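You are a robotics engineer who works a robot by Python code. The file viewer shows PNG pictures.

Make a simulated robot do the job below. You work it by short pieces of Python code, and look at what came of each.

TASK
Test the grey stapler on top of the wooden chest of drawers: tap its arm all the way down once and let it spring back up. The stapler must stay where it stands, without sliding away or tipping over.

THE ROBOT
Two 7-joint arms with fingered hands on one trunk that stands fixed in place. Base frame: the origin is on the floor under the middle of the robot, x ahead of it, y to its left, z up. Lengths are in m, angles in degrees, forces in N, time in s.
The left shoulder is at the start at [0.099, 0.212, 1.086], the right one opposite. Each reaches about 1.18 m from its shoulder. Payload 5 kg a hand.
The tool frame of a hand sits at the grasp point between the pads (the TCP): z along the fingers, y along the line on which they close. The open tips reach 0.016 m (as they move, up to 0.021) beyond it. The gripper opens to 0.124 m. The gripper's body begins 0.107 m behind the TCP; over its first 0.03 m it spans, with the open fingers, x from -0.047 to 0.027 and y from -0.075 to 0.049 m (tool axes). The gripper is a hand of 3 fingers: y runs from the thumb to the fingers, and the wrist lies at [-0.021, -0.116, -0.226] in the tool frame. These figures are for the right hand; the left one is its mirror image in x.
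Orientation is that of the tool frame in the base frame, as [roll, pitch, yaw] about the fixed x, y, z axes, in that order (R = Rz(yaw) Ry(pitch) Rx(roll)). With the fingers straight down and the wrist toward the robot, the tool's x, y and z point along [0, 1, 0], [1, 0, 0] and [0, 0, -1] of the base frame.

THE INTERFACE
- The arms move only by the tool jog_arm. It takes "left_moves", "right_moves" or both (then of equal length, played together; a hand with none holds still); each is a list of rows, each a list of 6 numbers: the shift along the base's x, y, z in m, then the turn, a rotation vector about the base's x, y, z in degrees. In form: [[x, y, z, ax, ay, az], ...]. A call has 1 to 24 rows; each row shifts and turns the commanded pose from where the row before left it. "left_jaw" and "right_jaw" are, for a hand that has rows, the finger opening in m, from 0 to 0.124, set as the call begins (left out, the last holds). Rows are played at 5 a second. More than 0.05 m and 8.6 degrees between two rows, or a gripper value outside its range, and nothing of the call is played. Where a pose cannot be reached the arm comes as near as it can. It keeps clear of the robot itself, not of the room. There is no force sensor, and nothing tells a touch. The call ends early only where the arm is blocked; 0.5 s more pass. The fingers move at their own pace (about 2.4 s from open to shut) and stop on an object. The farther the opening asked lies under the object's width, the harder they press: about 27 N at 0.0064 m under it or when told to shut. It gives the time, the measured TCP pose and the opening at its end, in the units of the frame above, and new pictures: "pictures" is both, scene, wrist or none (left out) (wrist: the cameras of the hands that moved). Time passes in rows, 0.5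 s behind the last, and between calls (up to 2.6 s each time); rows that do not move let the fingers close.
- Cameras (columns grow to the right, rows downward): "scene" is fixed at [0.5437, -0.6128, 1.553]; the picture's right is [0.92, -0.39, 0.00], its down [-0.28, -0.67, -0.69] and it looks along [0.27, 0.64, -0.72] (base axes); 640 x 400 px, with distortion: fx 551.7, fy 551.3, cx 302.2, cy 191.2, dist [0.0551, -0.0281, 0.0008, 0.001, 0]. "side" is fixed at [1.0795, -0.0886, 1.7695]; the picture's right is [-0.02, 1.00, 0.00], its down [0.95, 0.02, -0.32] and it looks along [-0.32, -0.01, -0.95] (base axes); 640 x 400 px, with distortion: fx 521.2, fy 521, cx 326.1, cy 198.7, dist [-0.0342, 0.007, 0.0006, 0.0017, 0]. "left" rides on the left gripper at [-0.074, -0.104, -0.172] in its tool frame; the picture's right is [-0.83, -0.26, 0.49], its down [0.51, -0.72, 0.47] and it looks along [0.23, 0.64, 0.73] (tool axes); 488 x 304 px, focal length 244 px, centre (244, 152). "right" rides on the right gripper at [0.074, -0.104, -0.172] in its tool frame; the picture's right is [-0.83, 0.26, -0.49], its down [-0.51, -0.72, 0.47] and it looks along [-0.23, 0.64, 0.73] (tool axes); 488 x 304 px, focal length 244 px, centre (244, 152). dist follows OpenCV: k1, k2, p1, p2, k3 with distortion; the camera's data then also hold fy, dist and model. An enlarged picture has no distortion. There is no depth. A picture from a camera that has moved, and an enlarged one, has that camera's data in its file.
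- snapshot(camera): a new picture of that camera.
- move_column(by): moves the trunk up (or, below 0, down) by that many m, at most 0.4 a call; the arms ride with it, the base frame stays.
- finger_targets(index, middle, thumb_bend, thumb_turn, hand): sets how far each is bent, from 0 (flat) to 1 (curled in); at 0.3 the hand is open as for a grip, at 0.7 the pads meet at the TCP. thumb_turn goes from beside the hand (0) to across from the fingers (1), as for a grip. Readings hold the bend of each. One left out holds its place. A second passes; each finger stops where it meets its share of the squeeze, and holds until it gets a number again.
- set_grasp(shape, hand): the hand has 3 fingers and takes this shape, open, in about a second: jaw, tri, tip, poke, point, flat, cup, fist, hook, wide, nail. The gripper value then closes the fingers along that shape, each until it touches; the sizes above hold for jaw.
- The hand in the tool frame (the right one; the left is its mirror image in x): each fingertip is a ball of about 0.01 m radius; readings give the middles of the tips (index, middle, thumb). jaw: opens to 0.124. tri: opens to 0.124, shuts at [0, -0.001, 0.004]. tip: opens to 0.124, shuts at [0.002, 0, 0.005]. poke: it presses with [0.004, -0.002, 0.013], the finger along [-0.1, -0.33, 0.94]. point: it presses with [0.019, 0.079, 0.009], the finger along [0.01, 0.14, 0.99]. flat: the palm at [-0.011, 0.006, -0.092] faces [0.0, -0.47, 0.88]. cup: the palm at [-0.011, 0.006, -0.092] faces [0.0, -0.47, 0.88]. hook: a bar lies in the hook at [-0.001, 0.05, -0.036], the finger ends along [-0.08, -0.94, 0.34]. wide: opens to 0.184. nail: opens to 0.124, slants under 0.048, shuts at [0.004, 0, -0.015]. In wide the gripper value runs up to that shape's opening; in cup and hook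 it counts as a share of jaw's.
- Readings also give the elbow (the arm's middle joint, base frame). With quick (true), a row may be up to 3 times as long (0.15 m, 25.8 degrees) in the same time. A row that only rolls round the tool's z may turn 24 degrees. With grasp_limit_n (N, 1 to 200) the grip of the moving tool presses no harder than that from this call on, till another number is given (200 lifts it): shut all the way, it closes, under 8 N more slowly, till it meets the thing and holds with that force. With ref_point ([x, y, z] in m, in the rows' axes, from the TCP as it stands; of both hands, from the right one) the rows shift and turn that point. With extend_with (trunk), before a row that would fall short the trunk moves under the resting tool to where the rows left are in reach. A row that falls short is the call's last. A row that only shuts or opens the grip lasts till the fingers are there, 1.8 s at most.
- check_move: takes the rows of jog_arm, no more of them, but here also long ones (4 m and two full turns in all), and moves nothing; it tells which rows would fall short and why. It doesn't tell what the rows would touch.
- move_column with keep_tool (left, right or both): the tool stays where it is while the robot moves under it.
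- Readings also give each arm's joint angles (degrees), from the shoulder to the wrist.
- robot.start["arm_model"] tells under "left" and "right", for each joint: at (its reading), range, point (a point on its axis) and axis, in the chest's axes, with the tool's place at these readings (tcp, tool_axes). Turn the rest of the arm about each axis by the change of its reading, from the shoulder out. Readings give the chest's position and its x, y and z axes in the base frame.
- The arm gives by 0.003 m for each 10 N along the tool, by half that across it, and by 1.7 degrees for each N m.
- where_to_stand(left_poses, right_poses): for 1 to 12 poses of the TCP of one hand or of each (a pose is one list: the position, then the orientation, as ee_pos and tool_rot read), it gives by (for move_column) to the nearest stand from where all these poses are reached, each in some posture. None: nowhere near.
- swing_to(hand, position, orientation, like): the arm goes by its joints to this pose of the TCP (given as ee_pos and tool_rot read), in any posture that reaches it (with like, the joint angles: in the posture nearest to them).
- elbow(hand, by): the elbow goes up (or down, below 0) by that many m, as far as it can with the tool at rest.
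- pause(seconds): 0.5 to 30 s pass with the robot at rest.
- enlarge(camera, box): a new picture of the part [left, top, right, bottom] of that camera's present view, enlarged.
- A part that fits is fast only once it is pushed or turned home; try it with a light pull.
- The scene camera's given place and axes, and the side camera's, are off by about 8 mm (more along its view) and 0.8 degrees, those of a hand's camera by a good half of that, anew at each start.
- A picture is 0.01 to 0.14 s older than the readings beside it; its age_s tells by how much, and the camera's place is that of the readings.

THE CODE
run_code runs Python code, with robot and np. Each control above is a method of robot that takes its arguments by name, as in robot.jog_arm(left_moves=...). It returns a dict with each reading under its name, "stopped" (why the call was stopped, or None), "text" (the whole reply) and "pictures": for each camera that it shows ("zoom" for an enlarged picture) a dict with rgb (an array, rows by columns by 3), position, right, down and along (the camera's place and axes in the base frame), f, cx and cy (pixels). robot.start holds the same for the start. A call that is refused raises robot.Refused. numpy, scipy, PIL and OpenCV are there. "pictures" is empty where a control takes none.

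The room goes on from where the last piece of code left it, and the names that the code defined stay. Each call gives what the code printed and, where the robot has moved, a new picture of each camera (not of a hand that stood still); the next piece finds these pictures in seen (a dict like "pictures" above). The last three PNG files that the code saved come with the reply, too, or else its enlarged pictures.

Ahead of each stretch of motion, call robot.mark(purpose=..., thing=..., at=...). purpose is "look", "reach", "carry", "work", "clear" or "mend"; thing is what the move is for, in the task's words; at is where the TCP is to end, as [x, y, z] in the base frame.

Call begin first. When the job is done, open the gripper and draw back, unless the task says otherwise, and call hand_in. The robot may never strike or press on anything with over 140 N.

Request:
begin()

```text
The code runs in /workdir/runs/start0.
clock: 0.0
left_ee_pos: [0.6726, 0.2665, 1.0291]
left_tool_rot: [-180.0, 0.1, 90.1]
left_width: 0.1234
left_shape: jaw
left_bend: [0.3, 0.3, 0.3, 0.97]
left_fingertips: [[-0.0084, 0.0712, 0.0038], [0.0165, 0.0711, 0.0053], [-0.0006, -0.072, 0.0017]]
left_joint angles: [93.3, 45.7, -21.9, 124.2, 56.2, -115.2, 43.0]
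left_elbow: [0.4084, 0.5469, 0.9245]
right_ee_pos: [0.6598, -0.4143, 1.0893]
right_tool_rot: [-179.9, -0.1, 90.0]
right_width: 0.1238
right_shape: jaw
right_bend: [0.3, 0.3, 0.3, 0.97]
right_fingertips: [[0.009, 0.0705, 0.0039], [-0.0165, 0.0717, 0.0047], [-0.0001, -0.0722, 0.0023]]
right_joint angles: [98.0, 67.3, -23.2, 116.2, -107.2, 101.8, -146.3]
right_elbow: [0.2863, -0.6489, 1.0237]
trunk travel left (down, up): [-0.275, 0.288]
chest position: [0.0822, -0.0001, 1.0985]
chest axes: [[0.8074, -0.0002, -0.59], [0.0002, 1.0, 0.0], [0.59, -0.0001, 0.8074]]
at 0 s; pictures: scene, right, left, side
```

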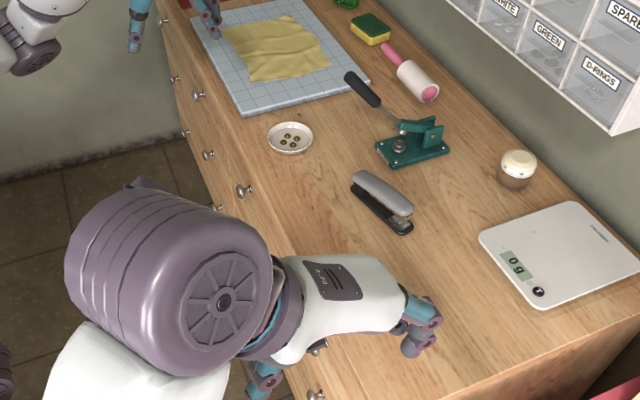

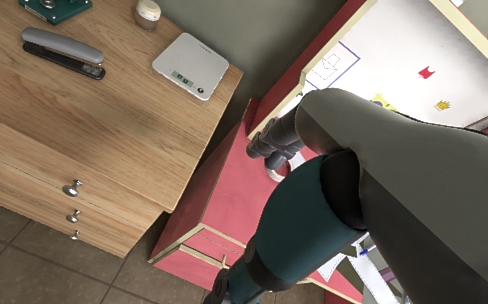

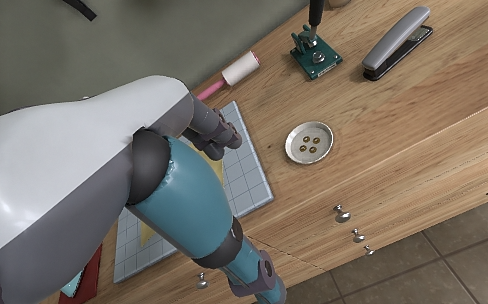

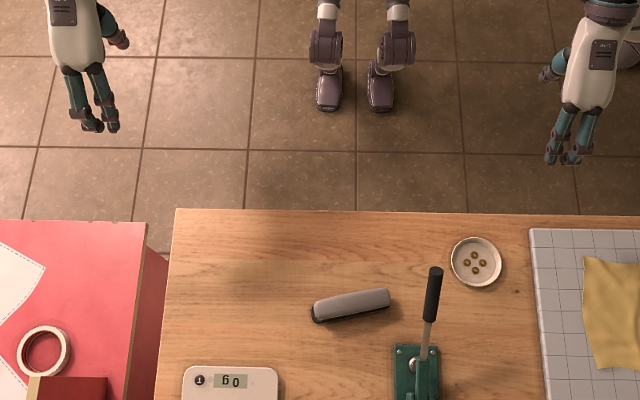

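```python
import numpy as np
from PIL import Image
print(robot.start.keys())
for k,v in robot.start['pictures'].items():
    print(k,{a:b for a,b in v.items() if a!='rgb'})
Z={}
for cam,box in [('scene',[330,155,436,245]),('side',[296,265,406,345]),('right',[10,10,120,100]),('left',[345,0,445,90])]:
    r=robot.enlarge(camera=cam,box=box)
    p=r['pictures']['zoom']; Z[cam]=p
    print(cam,p['rgb'].shape,{a:b for a,b in p.items() if a!='rgb'})
    Image.fromarray(p['rgb']).save(f'z_{cam}.png')
import os; print(os.getcwd())
```

```text
dict_keys(['stopped', 'text', 'clock', 'left_ee_pos', 'left_tool_rot', 'left_width', 'left_shape', 'left_bend', 'left_fingertips', 'left_joint angles', 'left_elbow', 'right_ee_pos', 'right_tool_rot', 'right_width', 'right_shape', 'right_bend', 'right_fingertips', 'right_joint angles', 'right_elbow', 'trunk travel left (down, up)', 'chest position', 'chest axes', 'pictures', 'arm_model'])
scene {'position': array([ 0.5437, -0.6128,  1.553 ]), 'right': array([ 0.9223, -0.3865,  0.    ]), 'down': array([-0.2796, -0.6673, -0.6903]), 'along': array([ 0.2668,  0.6367, -0.7235]), 'f': 551.7, 'cx': 302.2, 'cy': 191.2, 'fy': 551.3, 'dist': array([ 0.0551, -0.0281,  0.0008,  0.001 ,  0.    ]), 'model': 'radial', 'age_s': 0.079}
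right {'position': array([ 0.5545, -0.3402,  1.2622]), 'right': array([ 0.2607, -0.8303,  0.4927]), 'down': array([-0.7219, -0.5065, -0.4716]), 'along': array([ 0.641 , -0.2327, -0.7314]), 'f': 244.4, 'cx': 244.0, 'cy': 152.0, 'age_s': 0.027}
left {'position': array([0.5703, 0.1937, 1.2008]), 'right': array([-0.2624, -0.8302, -0.4919]), 'down': array([-0.7211,  0.5075, -0.4717]), 'along': array([ 0.6412,  0.2309, -0.7318]), 'f': 244.4, 'cx': 244.0, 'cy': 152.0, 'age_s': 0.035}
side {'position': array([ 1.0795, -0.0886,  1.7695]), 'right': array([-0.017 ,  0.9999,  0.    ]), 'down': array([ 0.9471,  0.0161, -0.3206]), 'along': array([-0.3206, -0.0055, -0.9472]), 'f': 521.2, 'cx': 326.1, 'cy': 198.7, 'fy': 521.0, 'dist': array([-0.0342,  0.007 ,  0.0006,  0.0017,  0.    ]), 'model': 'radial', 'age_s': 0.108}
scene (397, 640, 3) {'position': array([ 0.5437, -0.6128,  1.553 ]), 'right': array([ 0.9223, -0.3865,  0.    ]), 'down': array([-0.2796, -0.6673, -0.6903]), 'along': array([ 0.2668,  0.6367, -0.7235]), 'f': 2431.9, 'cx': -35.1, 'cy': 159.5, 'age_s': 0.079}
side (397, 640, 3) {'position': array([ 1.0795, -0.0886,  1.7695]), 'right': array([-0.017 ,  0.9999,  0.    ]), 'down': array([ 0.9471,  0.0161, -0.3206]), 'along': array([-0.3206, -0.0055, -0.9472]), 'f': 2573.1, 'cx': 197.0, 'cy': -327.8, 'age_s': 0.108}
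right (304, 488, 3) {'position': array([ 0.5545, -0.3402,  1.2622]), 'right': array([ 0.2607, -0.8303,  0.4927]), 'down': array([-0.7219, -0.5065, -0.4716]), 'along': array([ 0.641 , -0.2327, -0.7314]), 'f': 825.6, 'cx': 824.2, 'cy': 479.6, 'age_s': 0.027}
left (304, 488, 3) {'position': array([0.5703, 0.1937, 1.2008]), 'right': array([-0.2624, -0.8302, -0.4919]), 'down': array([-0.7211,  0.5075, -0.4717]), 'along': array([ 0.6412,  0.2309, -0.7318]), 'f': 825.6, 'cx': -266.0, 'cy': 513.4, 'age_s': 0.035}
/workdir/runs/start0
at 0 s; pictures: z_side.png, z_right.png, z_left.png
```

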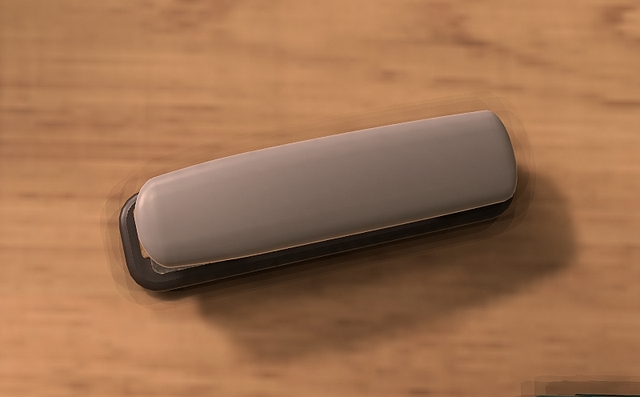

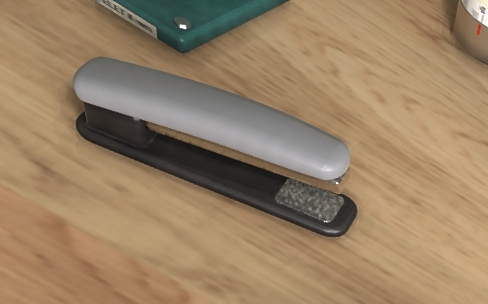

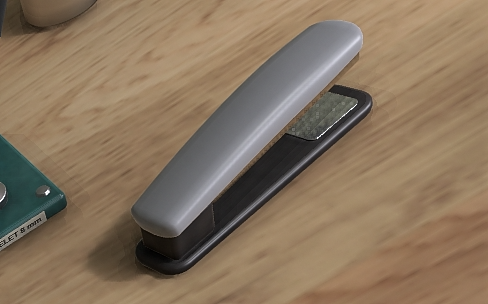

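View /workdir/runs/start0/z_scene.png

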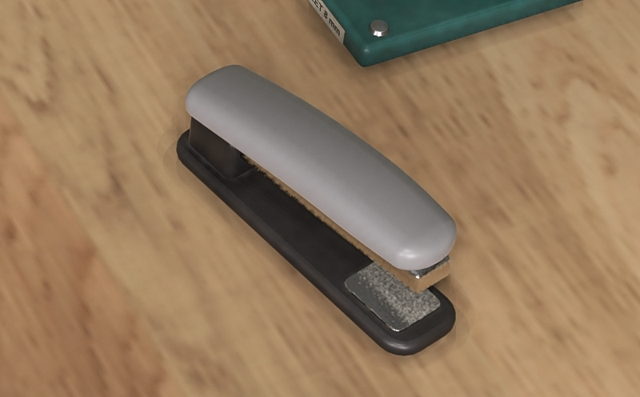

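```python
import cv2
def ray(p,u,v):
    if 'dist' in p:
        K=np.array([[p['f'],0,p['cx']],[0,p['fy'],p['cy']],[0,0,1]])
        x,y=cv2.undistortPoints(np.array([[[u,v]]],float),K,np.array(p['dist']))[0,0]
    else:
        x=(u-p['cx'])/p['f']; y=(v-p['cy'])/p['f']
    d=x*np.array(p['right'])+y*np.array(p['down'])+np.array(p['along'])
    return np.array(p['position']),d/np.linalg.norm(d)
def proj(p,X):
    d=np.array(X)-p['position']
    x,y,z=d@p['right'],d@p['down'],d@p['along']
    x/=z;y/=z
    if 'dist' in p:
        k1,k2,p1,p2,k3=p['dist'];r2=x*x+y*y
        s=1+k1*r2+k2*r2*r2
        x,y=x*s+2*p1*x*y+p2*(r2+2*x*x),y*s+p1*(r2+2*y*y)+2*p2*x*y
    return np.array([p['cx']+p['f']*x,p['cy']+p.get('fy',p['f'])*y])
def tri(obs):
    A=np.zeros((3,3));b=np.zeros(3);R=[]
    for p,u,v in obs:
        o,d=ray(p,u,v);M=np.eye(3)-np.outer(d,d);A+=M;b+=M@o;R.append((o,M))
    X=np.linalg.solve(A,b)
    return X,[round(float(np.linalg.norm(M@(X-o))),4) for o,M in R]
def onz(p,u,v,z):
    o,d=ray(p,u,v);return o+d*(z-o[2])/d[2]
np.set_printoptions(precision=4,suppress=True)
print('screw',tri([(Z['scene'],379,27),(Z['right'],183,22),(Z['left'],43,190)]))
print('anvil near-front',tri([(Z['scene'],397,331),(Z['right'],329,222),(Z['left'],358,101)]))
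print('anvil near-rear',tri([(Z['scene'],346,285),(Z['right'],276,200),(Z['left'],315,139)]))
print('nose',tri([(Z['scene'],430,245),(Z['right'],338,160),(Z['left'],341,27),(Z['side'],152,220)]))
print('rear',tri([(Z['scene'],210,82),(Z['right'],87,73),(Z['left'],157,220),(Z['side'],503,153)]))
for n,(cam,box) in enumerate([('right',[60,35,115,90]),('left',[400,0,450,50]),('scene',[375,190,425,240])]):
    r=robot.enlarge(camera=cam,box=box)
    p=r['pictures']['zoom']; Z[cam+'2']=p
    Image.fromarray(p['rgb']).resize((p['rgb'].shape[1]*2,p['rgb'].shape[0]*2),Image.LANCZOS).save(f'z2_{cam}.png')
```

```text
screw (array([1.0177, 0.0428, 0.8022]), [0.0076, 0.0088, 0.0018])
anvil near-front (array([ 0.9414, -0.1086,  0.7955]), [0.0066, 0.0091, 0.0029])
anvil near-rear (array([ 0.9344, -0.0788,  0.7954]), [0.0064, 0.0087, 0.0026])
nose (array([ 0.9604, -0.1044,  0.8331]), [0.0091, 0.0101, 0.006, 0.0099])
rear (array([0.93  , 0.0242, 0.8159]), [0.0104, 0.0097, 0.0068, 0.0117])
at 0 s; pictures: z2_right.png, z2_left.png, z2_scene.png
```

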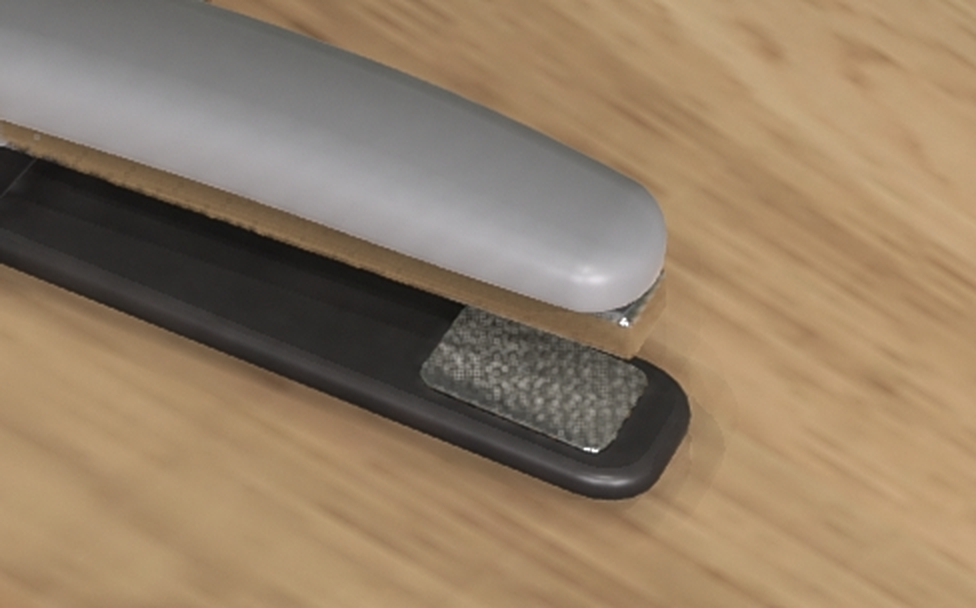

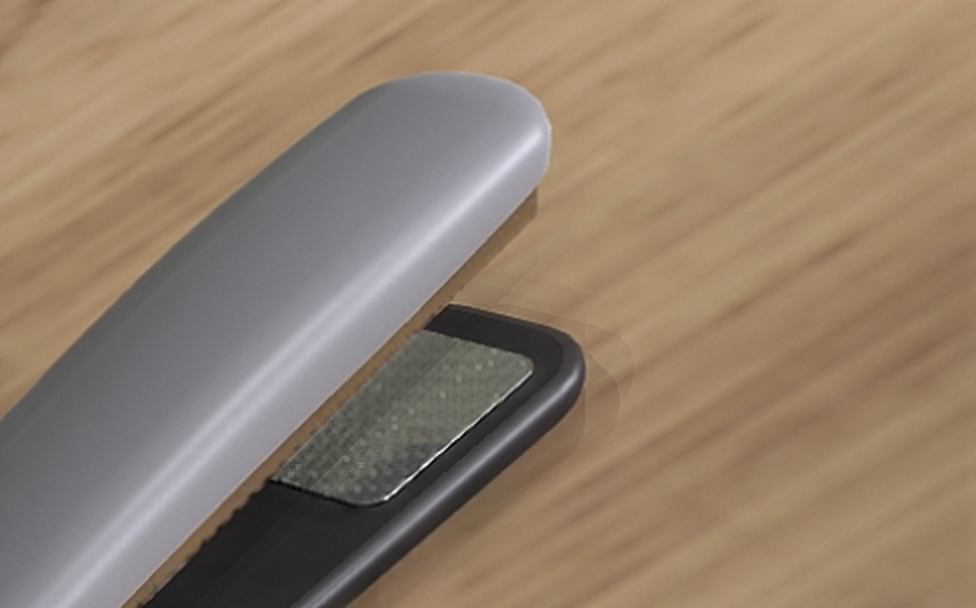

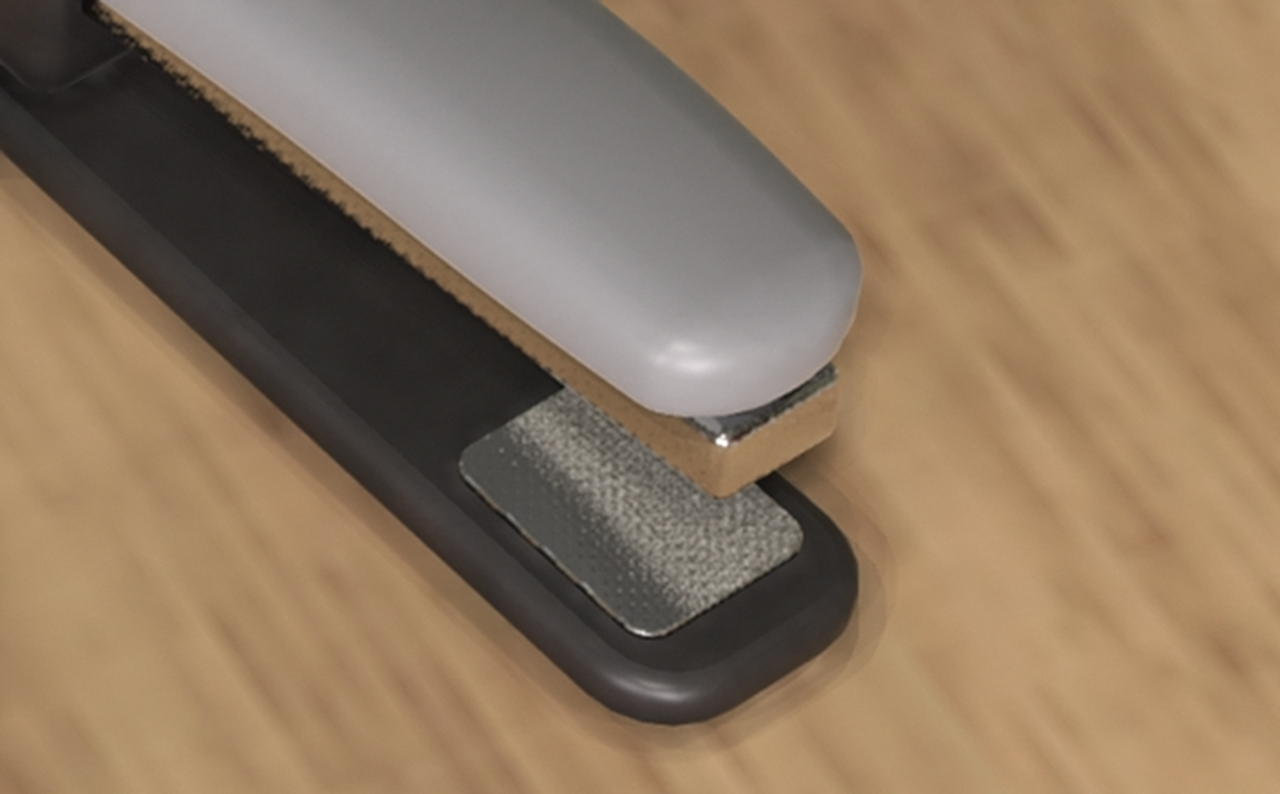

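```python
def zoom(cam,box,name,scale=1):
    r=robot.enlarge(camera=cam,box=box)
    p=r['pictures']['zoom']; p['cam']=cam; Z[name]=p
    im=Image.fromarray(p['rgb'])
    return im
def sheet(ims,fn,cols=2):
    W=max(i.width for i in ims);H=max(i.height for i in ims)
    S=Image.new('RGB',(W*cols,H*((len(ims)+cols-1)//cols)))
    for k,i in enumerate(ims): S.paste(i,((k%cols)*W,(k//cols)*H))
    S.save(fn); print(fn,W,H)
sheet([zoom('scene',[235,95,345,165],'sc_dish'),zoom('side',[440,215,560,290],'si_dish'),zoom('left',[255,110,355,175],'l_dish'),zoom('left',[275,15,375,80],'l_press')],'a.png')
sheet([zoom('scene',[355,105,465,175],'sc_press'),zoom('side',[360,330,470,400],'si_press'),zoom('right',[10,0,110,62],'r_press'),zoom('right',[140,28,260,105],'r_scale')],'b.png')
sheet([zoom('scene',[470,225,620,320],'sc_scale'),zoom('side',[175,335,285,400],'si_scale'),zoom('scene',[190,140,310,215],'sc_knob'),zoom('left',[300,190,410,260],'l_knob')],'c.png')
```

```text
a.png 640 397
b.png 640 397
c.png 640 397
at 0 s; pictures: a.png, b.png, c.png
```

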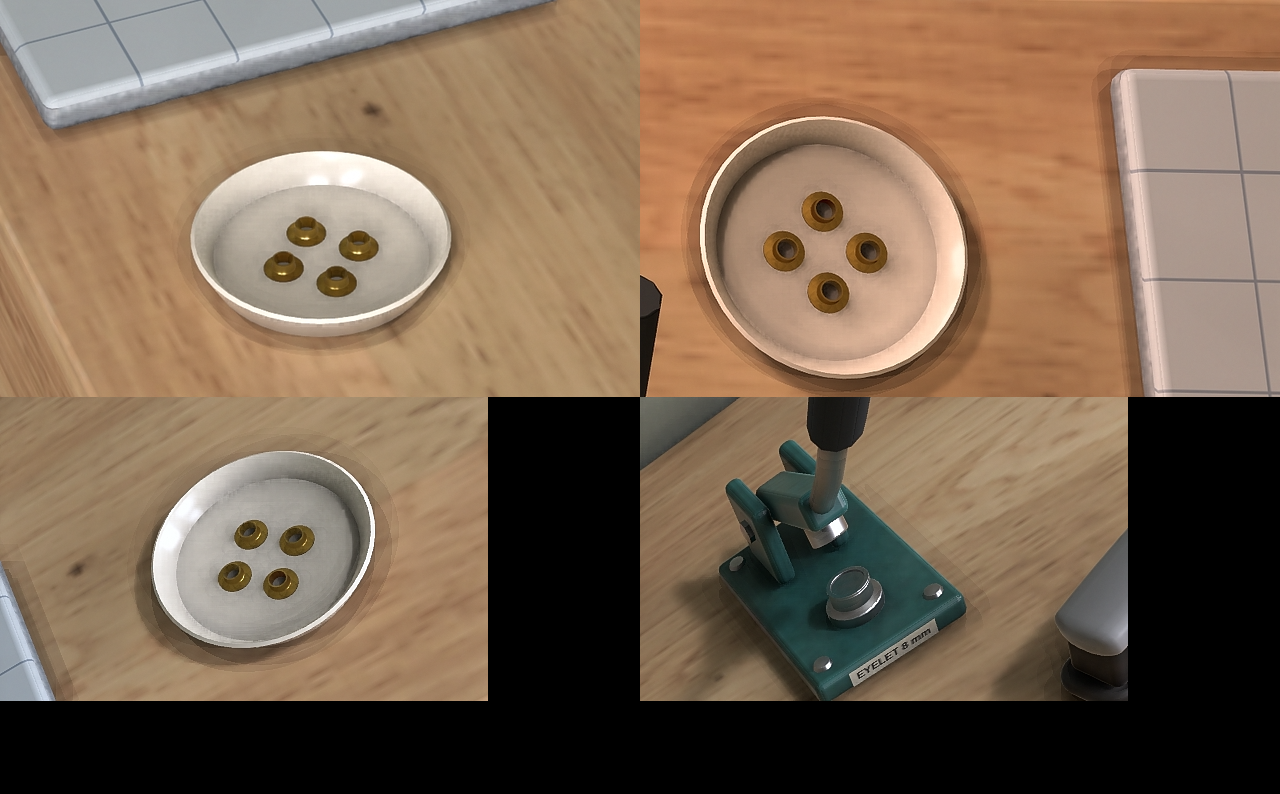

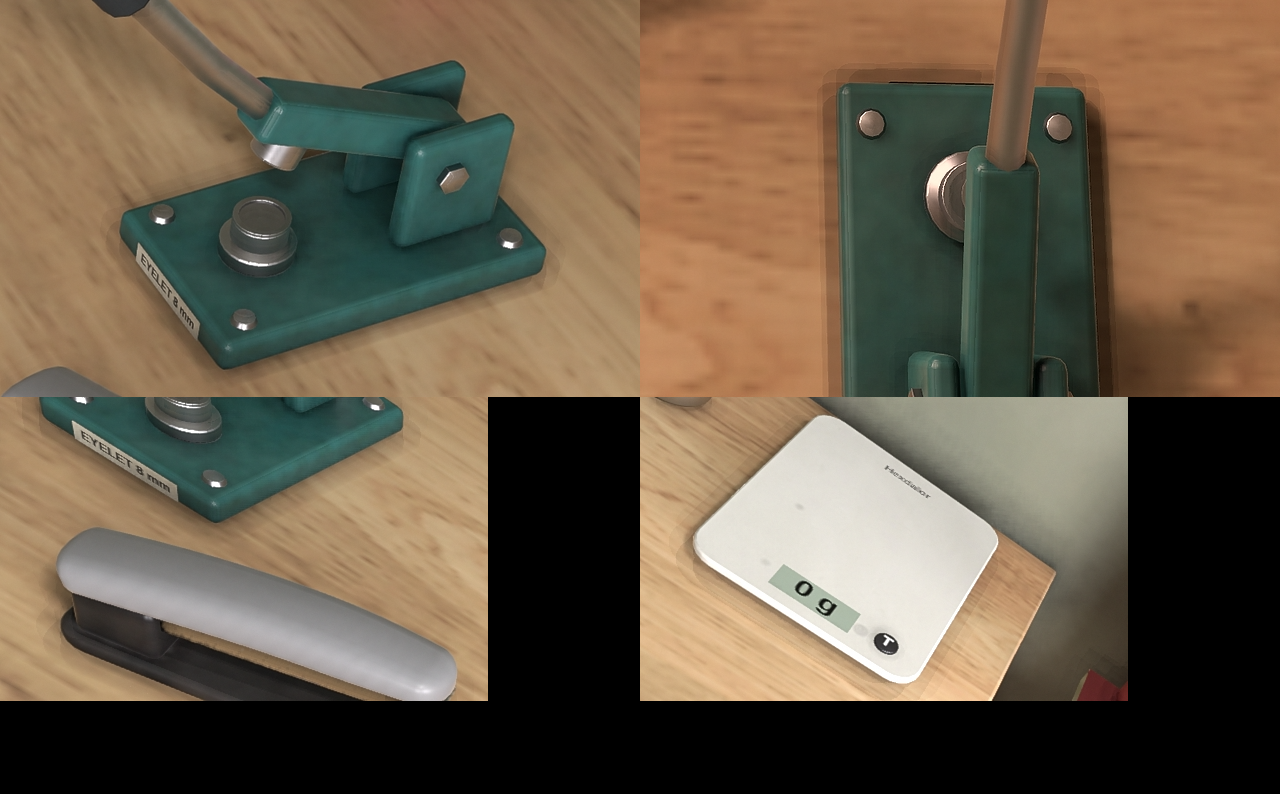

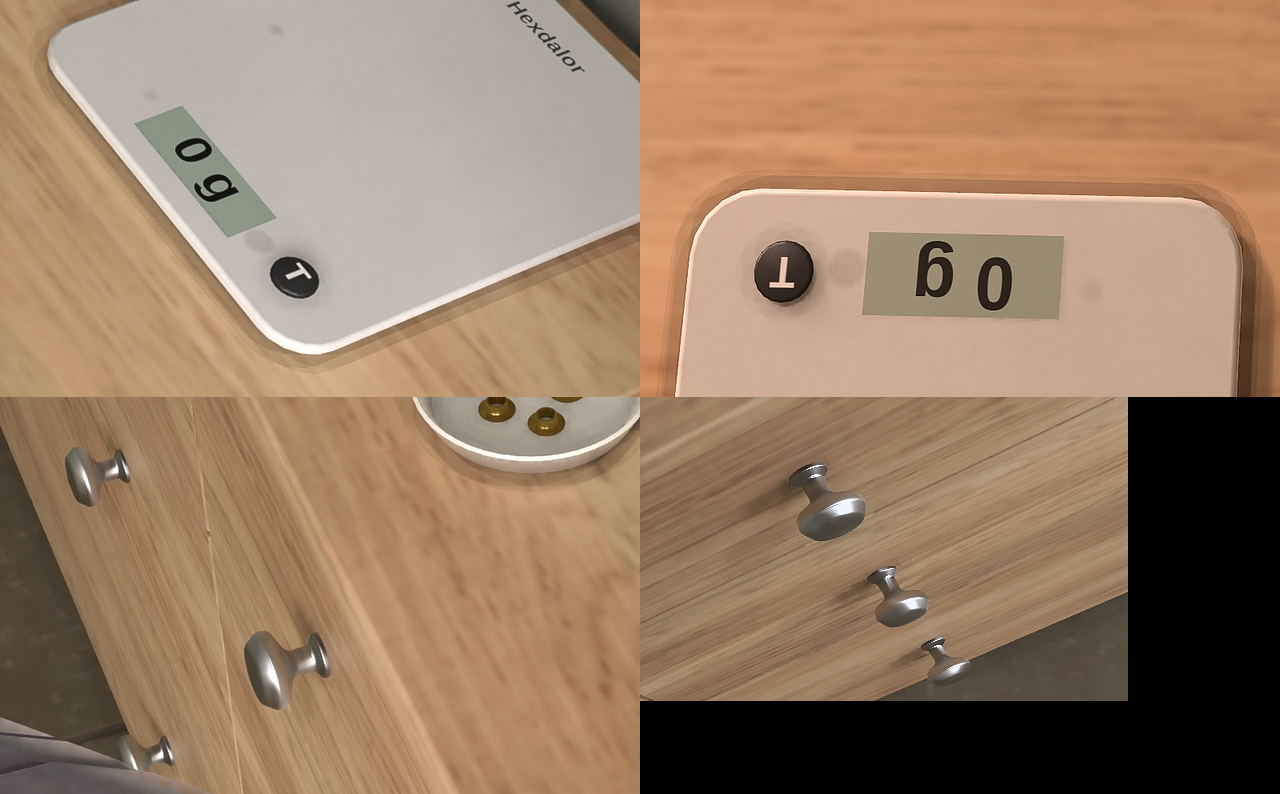

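```python
from scipy.optimize import least_squares
from scipy.spatial.transform import Rotation as Rot
for k in ['scene','side','left','right']:
    Z[k]['cam']=k
    if k+'2' in Z: Z[k+'2']['cam']=k
    Z[k+'0']=dict(robot.start['pictures'][k]); Z[k+'0']['cam']=k
OBS={
'e+y':[('sc_dish',306,222),('si_dish',230,250),('l_dish',233,176)],
'e+x':[('sc_dish',359,236),('si_dish',191,291),('l_dish',249,134)],
'e-y':[('sc_dish',337,272),('si_dish',146,249),('l_dish',296,140)],
'e-x':[('sc_dish',283,258),('si_dish',185,209),('l_dish',279,183)],
'knot':[('sc_dish',371,108),('l_dish',77,172)],
's1':[('sc_press',244,318),('si_press',231,123),('r_press',213,81),('l_press',293,194)],
's2':[('sc_press',162,213),('si_press',418,127),('l_press',182,267)],
's3':[('sc_press',510,237),('r_press',375,6)],
'd1':[('sc_scale',135,124),('si_scale',424,236),('r_scale',128,185)],
'd2':[('sc_scale',183,106),('si_scale',419,319),('r_scale',142,167)],
'd3':[('sc_scale',276,218),('si_scale',223,314),('r_scale',221,216)],
'd4':[('sc_scale',229,237),('si_scale',229,232),('r_scale',209,235)],
'knob':[('sc_knob',268,273),('l_knob',191,119)],
'anv_nf':[('scene2',324,317),('right2',297,225),('left2',265.5,182)],
'anv_nr':[('scene2',230.5,232),('right2',210.5,188),('left2',186,251.5)],
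'anv_ff':[('scene2',401,270),('right2',323.5,189)],
'mag_top':[('scene2',361,220.5),('right2',312.5,161)],
'mag_bot':[('scene2',360,248.5),('right2',314,179),('left2',268.5,107.5)],
'mag_bot_far':[('scene2',417,216),('right2',333,156)],
'corner':[('side0',176,208.5),('right0',171,211)],
}
cams=['scene','side','left','right']
sig={'scene':(0.006,0.6),'side':(0.006,0.6),'left':(0.0035,0.35),'right':(0.0035,0.35)}
def corr(p,c):
    q=dict(p);R=Rot.from_rotvec(c[3:]).as_matrix()
    # c in camera axes
    B=np.array([p['right'],p['down'],p['along']]).T
    q['position']=p['position']+B@c[:3]
    B2=B@R
    q['right'],q['down'],q['along']=B2.T
    return q
def bundle(OBS,known={}):
    names=list(OBS)
    X0=np.array([known[n][0] if n in known else tri([(Z[a],u,v) for a,u,v in OBS[n]])[0] for n in names])
    def res(x,verbose=False):
        C={c:x[6*i:6*i+6] for i,c in enumerate(cams)};X=x[24:].reshape(-1,3);r=[]
        for c in cams:
            r+=list(C[c][:3]/sig[c][0])+list(C[c][3:]/np.radians(sig[c][1]))
        for n,P in zip(names,X):
            if n in known: r+=list((P-known[n][0])/known[n][1])
            for a,u,v in OBS[n]:
                q=corr(Z[a],C[Z[a]['cam']]);e=(proj(q,P)-[u,v])/1.5
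                r+=list(e)
                if verbose and np.abs(e).max()>1.2: print('  big',n,a,e*1.5)
        return np.array(r)
    s=least_squares(res,np.r_[np.zeros(24),X0.ravel()],x_scale=0.01,loss='soft_l1',f_scale=2)
    res(s.x,True)
    C={c:s.x[6*i:6*i+6] for i,c in enumerate(cams)}
    cov=np.linalg.inv(s.jac.T@s.jac);sd=np.sqrt(np.diag(cov))[24:].reshape(-1,3)
    P=dict(zip(names,s.x[24:].reshape(-1,3)))
    for c in cams: print(c,C[c][:3],np.degrees(C[c][3:]))
    for n,d in zip(names,sd): print(n,P[n],d)
    return C,P
C,P=bundle(OBS)
def Q(a): return corr(Z[a],C[Z[a]['cam']])
print('nose',tri([(Q('scene'),430,245),(Q('right'),338,160),(Q('left'),341,27),(Q('side'),152,220)]))
print('rear',tri([(Q('scene'),210,82),(Q('right'),87,73),(Q('left'),157,220),(Q('side'),503,153)]))
```

```text
big mag_bot_far right2 [-0.2745 -2.0884]
scene [-0.001   0.003  -0.0046] [-0.5536  0.2254  0.0207]
side [ 0.0021 -0.0051  0.0043] [ 0.4541 -0.1234  0.1496]
left [-0.0012  0.0015 -0.0012] [-0.2473  0.0289  0.2856]
right [ 0.0016 -0.0029  0.0037] [0.2203 0.2052 0.1001]
e+y [0.8577 0.2076 0.7863] [0.0039 0.004  0.0055]
e+x [0.8728 0.1925 0.7863] [0.0039 0.0039 0.0055]
e-y [0.8577 0.1774 0.7862] [0.0039 0.0038 0.0055]
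e-x [0.8427 0.1926 0.7861] [0.0038 0.0039 0.0055]
knot [0.91   0.2694 0.7782] [0.0044 0.0045 0.006 ]
s1 [1.0247 0.0416 0.7926] [0.0045 0.0036 0.0055]
s2 [1.025  0.1018 0.7919] [0.0045 0.0038 0.0056]
s3 [1.1318 0.0387 0.7955] [0.006  0.0048 0.0067]
d1 [ 1.0677 -0.2286  0.7971] [0.0048 0.0035 0.0056]
d2 [ 1.0916 -0.2284  0.7967] [0.005  0.0035 0.0056]
d3 [ 1.0909 -0.288   0.7976] [0.005  0.0036 0.0057]
d4 [ 1.0674 -0.2883  0.7983] [0.0049 0.0036 0.0056]
knob [0.7439 0.2132 0.6506] [0.0039 0.0043 0.0067]
anv_nf [ 0.9469 -0.1118  0.7869] [0.004  0.0033 0.0054]
anv_nr [ 0.94   -0.0812  0.7865] [0.004  0.0033 0.0054]
anv_ff [ 0.9689 -0.1079  0.7886] [0.0044 0.0036 0.0058]
mag_top [ 0.9502 -0.1134  0.8207] [0.0042 0.0035 0.0055]
mag_bot [ 0.951  -0.114   0.8112] [0.004  0.0033 0.0052]
mag_bot_far [ 0.9673 -0.1111  0.8114] [0.0043 0.0035 0.0056]
corner [ 0.7536 -0.3952  0.7747] [0.0044 0.0043 0.009 ]
nose (array([ 0.9569, -0.1082,  0.8321]), [0.0007, 0.0006, 0.0011, 0.001])
rear (array([0.927 , 0.0205, 0.8146]), [0.0005, 0.0004, 0.0014, 0.0012])
at 0 s; pictures: none, as the robot has not moved
```

```python
# silhouettes of the grey arm, fit a simple lofted shape
SIL={
'side':[(135,205),(143,186),(158,176),(200,163),(260,149),(330,135),(400,122),(460,113),(490,111),(503,123),(514,150),(517,180),(511,198),(450,213),(380,228),(300,244),(230,258),(170,267),(152,259),(139,235)],
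'scene':[(186,104),(193,84),(210,71),(233,65),(250,71),(300,98),(350,128),(400,168),(440,205),(455,224),(455,243),(445,259),(415,270),(395,265),(340,226),(280,183),(230,146),(190,116)],
'right':[(73,82),(80,67),(98,57),(140,65),(190,78),(240,94),(290,116),(335,138),(349,152),(348,168),(338,178),(322,180),(270,164),(200,142),(140,121),(85,102)],
'left':[(131,210),(160,176),(200,128),(240,86),(280,53),(310,27),(328,20),(350,23),(362,35),(361,49),(320,91),(270,143),(220,194),(178,235),(165,237),(141,227)]}
def shape(x):
    cx,cy,yaw,z0,pit,L,w0,w1,w2,h0,h1,h2,n,re=x
    a=np.array([np.cos(yaw)*np.cos(pit),np.sin(yaw)*np.cos(pit),np.sin(pit)]);l=np.array([-np.sin(yaw),np.cos(yaw),0]);u=np.cross(a,l)
    t=np.sin(np.linspace(-np.pi/2,np.pi/2,61));th=np.linspace(0,2*np.pi,48,endpoint=False)
    e=(1-np.abs(t)**re).clip(0)**(1/3)
    w=(w0+w1*t+w2*t*t)*e;h=(h0+h1*t+h2*t*t)
    cs=np.sign(np.cos(th))*np.abs(np.cos(th))**(2/n);sn=np.sign(np.sin(th))*np.abs(np.sin(th))**(2/n)
    X=np.array([cx,cy,z0])+t[:,None,None]*L/2*a+(w[:,None]*cs)[...,None]*l+(h[:,None]/2+(h*e)[:,None]/2*sn)[...,None]*u
    return X
def projN(p,X):
    d=X-p['position'];return np.c_[p['cx']+p['f']*(d@p['right'])/(d@p['along']),p['cy']+p['f']*(d@p['down'])/(d@p['along'])]
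from scipy.spatial import ConvexHull
def sres(x):
    X=shape(x).reshape(-1,3);r=[]
    for k,pts in SIL.items():
        q=Q(k);H=ConvexHull(projN(q,X)).equations
        r+=list((np.array(pts)@H[:,:2].T+H[:,2]).max(1)*np.linalg.norm(q['position']-x[[0,1,3]])/q['f']*1000)
    return np.array(r+[(x[12]-3.5)*0.5,(x[13]-16)*0.05])
x0=np.array([0.942,-0.044,np.radians(-77),0.815,0.12,0.145,0.016,0,-0.001,0.02,0,-0.004,3.5,16])
s=least_squares(sres,x0,x_scale=[.01,.01,.1,.01,.1,.01,.01,.01,.01,.01,.01,.01,1,5]);xs=s.x
print(xs,np.degrees(xs[[2,4]]),'rms mm',np.sqrt(np.mean(s.fun**2)))
S=shape(xs)
for i in range(8,58,3): print(i,S[i,12])
print('press handle end',tri([(Q('scene0'),349,76),(Q('side0'),436,270)]))
rows=[[0.29,0.32,-0.15,0,0,0],[0,0,-0.13,0,0,0]]
print(robot.check_move(right_moves=rows)['text'])
```

```text
[ 0.9433 -0.0451 -1.3398  0.8089  0.1287  0.1409  0.0181 -0.0008 -0.0013
  0.0301  0.0001 -0.0095  1.9525 18.9314] [-76.7668   7.3731] rms mm 0.6141975434601474
8 [0.9281 0.0197 0.8218]
11 [0.9292 0.0149 0.8243]
14 [0.9307 0.0085 0.8267]
17 [0.9325 0.001  0.8293]
20 [ 0.9345 -0.0076  0.8318]
23 [ 0.9368 -0.0171  0.8342]
26 [ 0.9391 -0.0273  0.8364]
29 [ 0.9416 -0.0378  0.8382]
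32 [ 0.9441 -0.0485  0.8396]
35 [ 0.9466 -0.059   0.8405]
38 [ 0.949  -0.0692  0.8409]
41 [ 0.9512 -0.0787  0.8409]
44 [ 0.9533 -0.0874  0.8406]
47 [ 0.955  -0.0949  0.8401]
50 [ 0.9565 -0.1012  0.8393]
53 [ 0.9577 -0.106   0.838 ]
56 [ 0.9585 -0.1094  0.8355]
press handle end (array([0.9183, 0.0708, 1.0054]), [0.0004, 0.0004])
every row is in reach
right fingertips at the last pose, as now bent (base frame): [[1.021, -0.085, 0.806], [1.022, -0.11, 0.805], [0.878, -0.094, 0.808]]
at 0 s; pictures: scene, side
```

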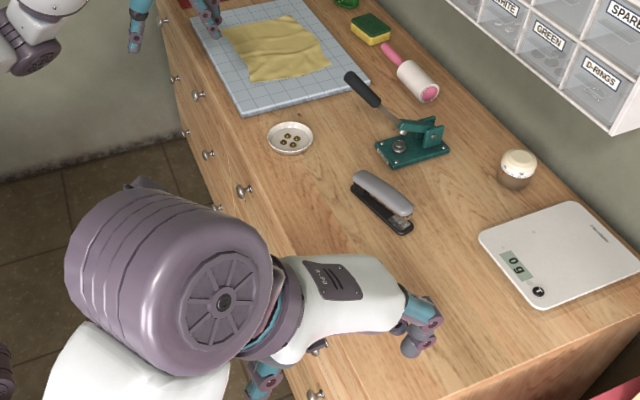

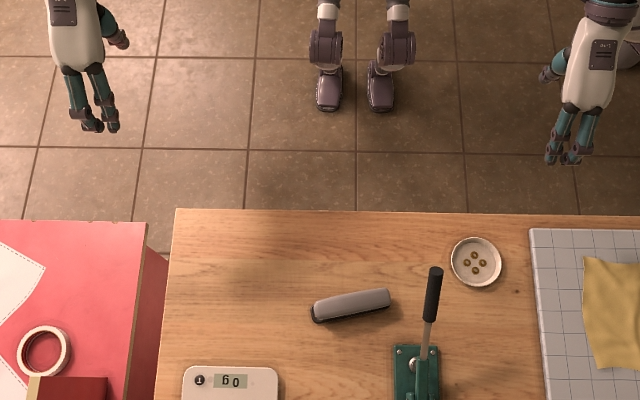

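```python
press=np.array([0.9525,-0.0875,0.839])
off=np.array([-0.002,0.004,-0.013])   # poke tip from TCP, base axes
hover=press-off+[0,0,0.035]
robot.mark(purpose='reach',thing='grey stapler',at=hover.tolist())
r=robot.set_grasp(shape='poke',hand='right')
print(r['text'])
p0=np.array(robot.start['right_ee_pos'])
n=14
t=np.linspace(0,1,n+1); sp=np.minimum(1,np.minimum((np.arange(n)+1)/2.5,(n-np.arange(n))/3.5)); s_=np.r_[0,np.cumsum(sp)]/sp.sum()
ctrl=np.array([0.90,-0.15,1.0])
path=((1-s_)**2)[:,None]*p0+(2*s_*(1-s_))[:,None]*ctrl+(s_**2)[:,None]*hover
# resample by arc length
tt=np.linspace(0,1,400);B=((1-tt)**2)[:,None]*p0+(2*tt*(1-tt))[:,None]*ctrl+(tt**2)[:,None]*hover
al=np.r_[0,np.cumsum(np.linalg.norm(np.diff(B,axis=0),axis=1))];al/=al[-1]
path=np.array([np.interp(s_,al,B[:,i]) for i in range(3)]).T
rows=np.c_[np.diff(path,axis=0),np.zeros((n,3))]
print(np.linalg.norm(rows[:,:3],axis=1).max())
r=robot.jog_arm(right_moves=rows.tolist())
print(r['text']); rh=r
```

```text
clock: 1.6
left_ee_pos: [0.6724, 0.2666, 1.0292]
left_tool_rot: [-180.0, 0.1, 90.1]
left_width: 0.1234
left_shape: jaw
left_bend: [0.3, 0.3, 0.3, 0.97]
left_fingertips: [[-0.0084, 0.0712, 0.0038], [0.0165, 0.0711, 0.0053], [-0.0006, -0.072, 0.0017]]
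left_joint angles: [93.3, 45.7, -21.9, 124.2, 56.2, -115.2, 43.0]
left_elbow: [0.4084, 0.5469, 0.9245]
right_ee_pos: [0.6597, -0.4143, 1.0894]
right_tool_rot: [180.0, -0.1, 90.0]
right_width: 0.0
right_shape: poke
right_bend: [0.65, 0.92, 1.0, 0.93]
right_fingertips: [[0.0023, 0.0088, 0.0061], [-0.0132, -0.0042, -0.0547], [0.0138, -0.0014, -0.0441]]
right_joint angles: [97.9, 67.4, -23.1, 116.2, -107.2, 101.8, -146.4]
right_elbow: [0.2863, -0.6489, 1.0237]
trunk travel left (down, up): [-0.275, 0.288]
chest position: [0.0821, -0.0001, 1.0985]
chest axes: [[0.8074, 0.0, -0.5899], [0.0, 1.0, 0.0], [0.5899, 0.0, 0.8074]]
0.04106138560419286
clock: 5.0
left_ee_pos: [0.6725, 0.2666, 1.0292]
left_tool_rot: [-180.0, 0.1, 90.1]
left_width: 0.1234
left_shape: jaw
left_bend: [0.3, 0.3, 0.3, 0.97]
left_fingertips: [[-0.0084, 0.0712, 0.0038], [0.0165, 0.0711, 0.0053], [-0.0006, -0.072, 0.0017]]
left_joint angles: [93.3, 45.7, -21.9, 124.2, 56.2, -115.2, 43.0]
left_elbow: [0.4084, 0.5469, 0.9245]
right_ee_pos: [0.9546, -0.0914, 0.8882]
right_tool_rot: [-179.8, -0.1, 90.0]
right_width: 0.0
right_shape: poke
right_bend: [0.71, 0.93, 1.0, 1.0]
right_fingertips: [[0.0055, 0.0013, 0.0039], [-0.0127, -0.0036, -0.0571], [0.0083, -0.0041, -0.0499]]
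right_joint angles: [106.4, 24.6, -53.7, 81.0, -139.5, 85.7, -138.7]
right_elbow: [0.5249, -0.3855, 0.9566]
right joints allow a turn about the tool's z of: [110.0, -30.0]
trunk travel left (down, up): [-0.275, 0.288]
chest position: [0.0822, -0.0001, 1.0985]
chest axes: [[0.8074, 0.0001, -0.59], [-0.0001, 1.0, 0.0001], [0.59, 0.0, 0.8074]]
at 5 s; pictures: scene, right, side
```

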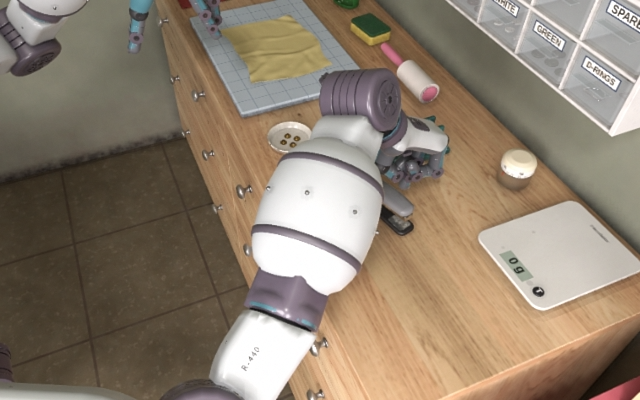

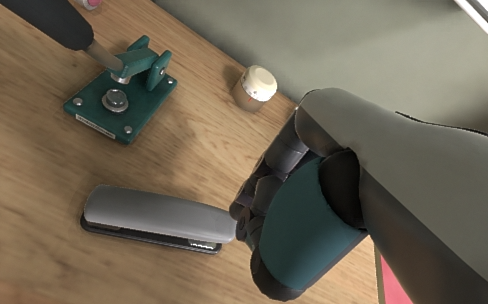

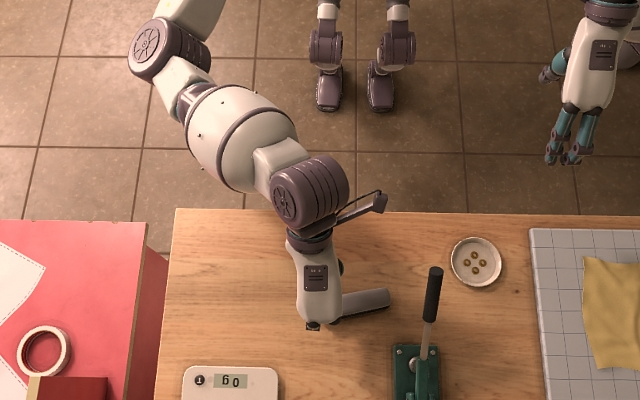

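```python
Z['right1']=dict(seen['right']);Z['right1']['cam']='right'
a=zoom('right',[55,60,195,150],'r1_press');b=zoom('right',[160,175,280,265],'r1_nose');c=zoom('right',[70,170,250,270],'r1_all');d=zoom('left',[360,0,488,80],'l1')
sheet([a,b,c,d],'a.png')
e=zoom('scene',[365,150,455,240],'sc1');f=zoom('side',[280,280,400,350],'si1')
sheet([e,f],'b.png')
print({k:v for k,v in Z['l1'].items() if k!='rgb'})
```

```text
a.png 488 304
b.png 640 397
{'position': array([0.5702, 0.1938, 1.2008]), 'right': array([-0.2622, -0.8301, -0.492 ]), 'down': array([-0.7211,  0.5074, -0.4717]), 'along': array([ 0.6412,  0.2311, -0.7317]), 'f': 928.8, 'cx': -439.2, 'cy': 577.6, 'age_s': 0.033, 'cam': 'left'}
at 5 s; pictures: a.png, b.png
```

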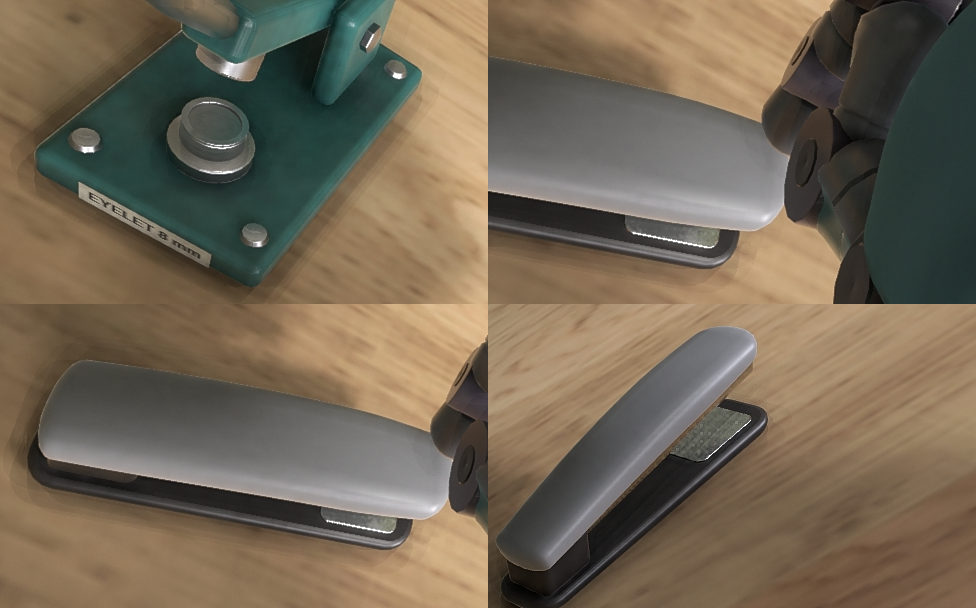

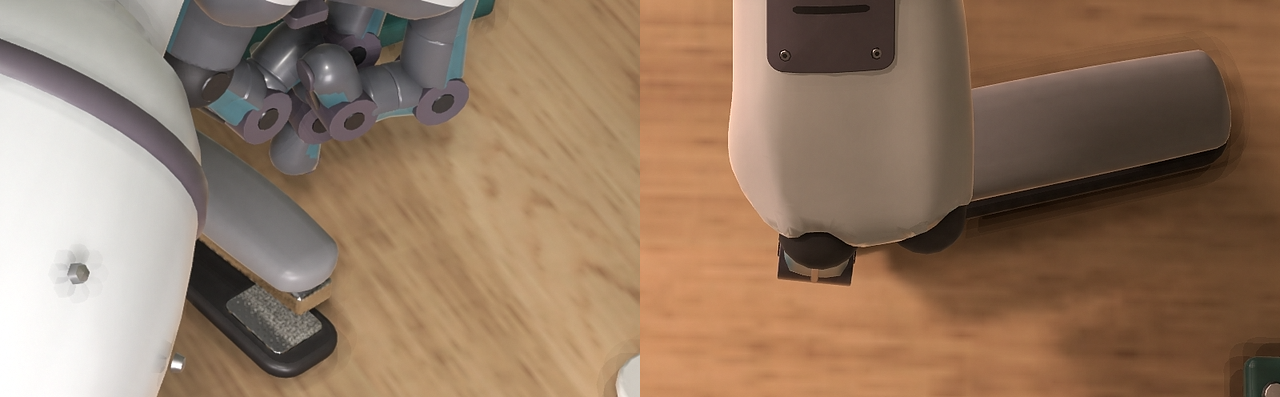

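```python
def tipw(r):
    R=Rot.from_euler('xyz',r['right_tool_rot'],degrees=True).as_matrix()
    return np.array(r['right_ee_pos'])+R@np.array(r['right_fingertips'][0])
tp=tipw(rh);print('tip',tp)
print('pred',proj(Q('sc1'),tp),proj(Q('r1_nose'),tp))
for n in ['s1','s2','s3']: print(n,proj(Q('r1_press'),P[n]))
for n in ['anv_nf','anv_nr']: print(n,proj(Q('r1_nose'),P[n]))
O2={k:list(v) for k,v in OBS.items()}
O2['s1'].append(('r1_press',254,233));O2['s2'].append(('r1_press',84,138));O2['s3'].append(('r1_press',396,68))
O2['anv_nf'].append(('r1_nose',226,246));O2['anv_nr'].append(('r1_nose',140,230))
O2['tip']=[('sc1',294,152),('r1_nose',300,124)]
C,P=bundle(O2,{'tip':(tp,0.001)})
SIL['r1_all']=[(39,130),(48,92),(64,66),(85,56),(150,63),(230,77),(310,92),(380,110),(425,125),(445,200),(430,214),(400,213),(320,200),(230,185),(140,169),(55,154)]
s=least_squares(sres,xs,x_scale=[.01,.01,.1,.01,.1,.01,.01,.01,.01,.01,.01,.01,1,5]);xs=s.x
print(xs,np.degrees(xs[[2,4]]),'rms mm',np.sqrt(np.mean(s.fun**2)))
S=shape(xs)
for i in range(35,58,3): print(i,S[i,12])
from PIL import ImageDraw
ims=[]
for k in ['sc1','r1_nose','r1_all','l1']:
    im=Image.fromarray(Z[k]['rgb']);d=ImageDraw.Draw(im);q=Q(k)
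    for u,v in projN(q,S[:,12]): d.ellipse([u-1,v-1,u+1,v+1],fill='red')
    for u,v in projN(q,S[44]): d.ellipse([u-1,v-1,u+1,v+1],fill='blue')
    u,v=proj(q,tp);rr=0.01*q['f']/((tp-q['position'])@q['along']);d.ellipse([u-rr,v-rr,u+rr,v+rr],outline='lime')
    ims.append(im)
sheet(ims,'a.png')
```

```text
tip [ 0.9559 -0.0859  0.8843]
pred [298.9096 136.3999] [309.352   96.5936]
s1 [256.4049 235.7924]
s2 [ 88.4069 141.9271]
s3 [402.3412  72.4018]
anv_nf [228.2954 245.4258]
anv_nr [140.5604 227.2416]
  big mag_bot_far right2 [-0.2484 -1.9839]
  big tip sc1 [-1.9369  0.8038]
scene [-0.0025  0.002  -0.0035] [-0.3075  0.4639 -0.2452]
side [ 0.003  -0.0052  0.0012] [ 0.2711 -0.0583  0.0027]
left [-0.0037 -0.0005 -0.0016] [-0.0073 -0.2275  0.2134]
right [ 0.004  -0.0082  0.0043] [0.4069 0.0553 0.0644]
e+y [0.8615 0.2094 0.7913] [0.0014 0.0016 0.0021]
e+x [0.8766 0.1944 0.7913] [0.0014 0.0015 0.0021]
e-y [0.8616 0.1792 0.7911] [0.0014 0.0015 0.0021]
e-x [0.8465 0.1944 0.7909] [0.0014 0.0015 0.0021]
knot [0.9138 0.2711 0.7836] [0.0017 0.0019 0.0025]
s1 [1.0285 0.044  0.7983] [0.0014 0.0011 0.0017]
s2 [1.0287 0.104  0.7979] [0.0014 0.0012 0.0018]
s3 [1.1381 0.044  0.7983] [0.002  0.0013 0.0021]
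d1 [ 1.0719 -0.2255  0.802 ] [0.0019 0.0012 0.0022]
d2 [ 1.0958 -0.2253  0.8017] [0.0019 0.0013 0.0022]
d3 [ 1.0953 -0.2848  0.8025] [0.0021 0.0013 0.0024]
d4 [ 1.0718 -0.2851  0.803 ] [0.002  0.0013 0.0023]
knob [0.7489 0.2151 0.655 ] [0.0016 0.0019 0.0029]
anv_nf [ 0.9509 -0.1092  0.7919] [0.0012 0.0011 0.0014]
anv_nr [ 0.9439 -0.079   0.7918] [0.0012 0.0011 0.0014]
anv_ff [ 0.9727 -0.1054  0.7939] [0.0018 0.0018 0.0026]
mag_top [ 0.9534 -0.1115  0.8263] [0.0018 0.0017 0.0024]
mag_bot [ 0.9547 -0.1116  0.8163] [0.0012 0.0011 0.0014]
mag_bot_far [ 0.9707 -0.1089  0.8169] [0.0018 0.0017 0.0025]
corner [ 0.759  -0.3926  0.7784] [0.0029 0.0029 0.0068]
tip [ 0.9555 -0.086   0.8839] [0.001 0.001 0.001]
[ 0.9476 -0.0427 -1.3408  0.814   0.1332  0.1405  0.0179 -0.0006 -0.0013
  0.029  -0.0004 -0.0088  2.0927 20.4419] [-76.8247   7.6328] rms mm 0.7206793003381065
35 [ 0.9509 -0.0566  0.8445]
38 [ 0.9532 -0.0668  0.845 ]
41 [ 0.9555 -0.0763  0.8451]
44 [ 0.9575 -0.0849  0.8449]
47 [ 0.9592 -0.0924  0.8445]
50 [ 0.9607 -0.0986  0.8438]
53 [ 0.9618 -0.1034  0.8426]
56 [ 0.9626 -0.1068  0.8403]
a.png 640 397
at 5 s; pictures: a.png
```

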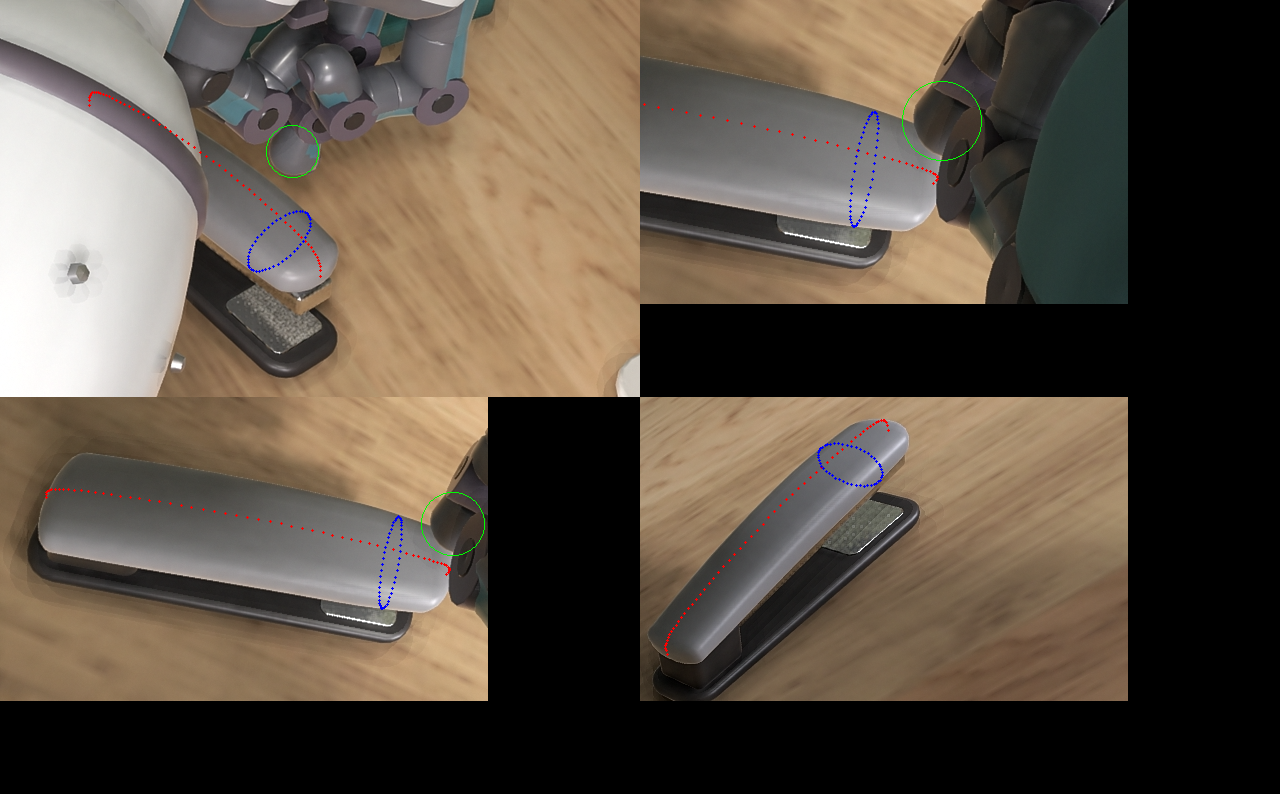

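```python
rows=np.array([[0.002,-0.001,-0.018],[0.0005,0,-0.014],[0.0005,-0.0024,-0.010],[0.0004,-0.0019,-0.010],[0.0002,-0.0005,-0.008]])
cmd=hover+rows.sum(0)
robot.mark(purpose='work',thing="grey stapler's arm",at=cmd.tolist())
r=robot.jog_arm(right_moves=np.c_[rows,np.zeros((len(rows),3))].tolist())
rb=r
print('stopped',r['stopped'],'clock',r['clock'],'cmd',cmd,'meas',r['right_ee_pos'],r['right_tool_rot'],r['right_bend'],r['right_fingertips'][0],'tip',tipw(r))
a=zoom('left',[385,0,455,60],'l2');b=zoom('right',[150,165,290,265],'r2');c=zoom('left',[345,0,445,90],'l2b');d=zoom('scene',[375,190,425,240],'sc2')
sheet([a,b,c,d],'a.png')
```

```text
stopped None clock 6.4 cmd [ 0.9581 -0.0973  0.827 ] meas [0.9583, -0.0973, 0.8354] [179.5, -0.1, 89.9] [0.71, 0.93, 1.0, 1.0] [0.005, 0.0002, 0.0032] tip [ 0.9585 -0.0923  0.8322]
a.png 640 397
at 6 s; pictures: scene, right, side, a.png
```

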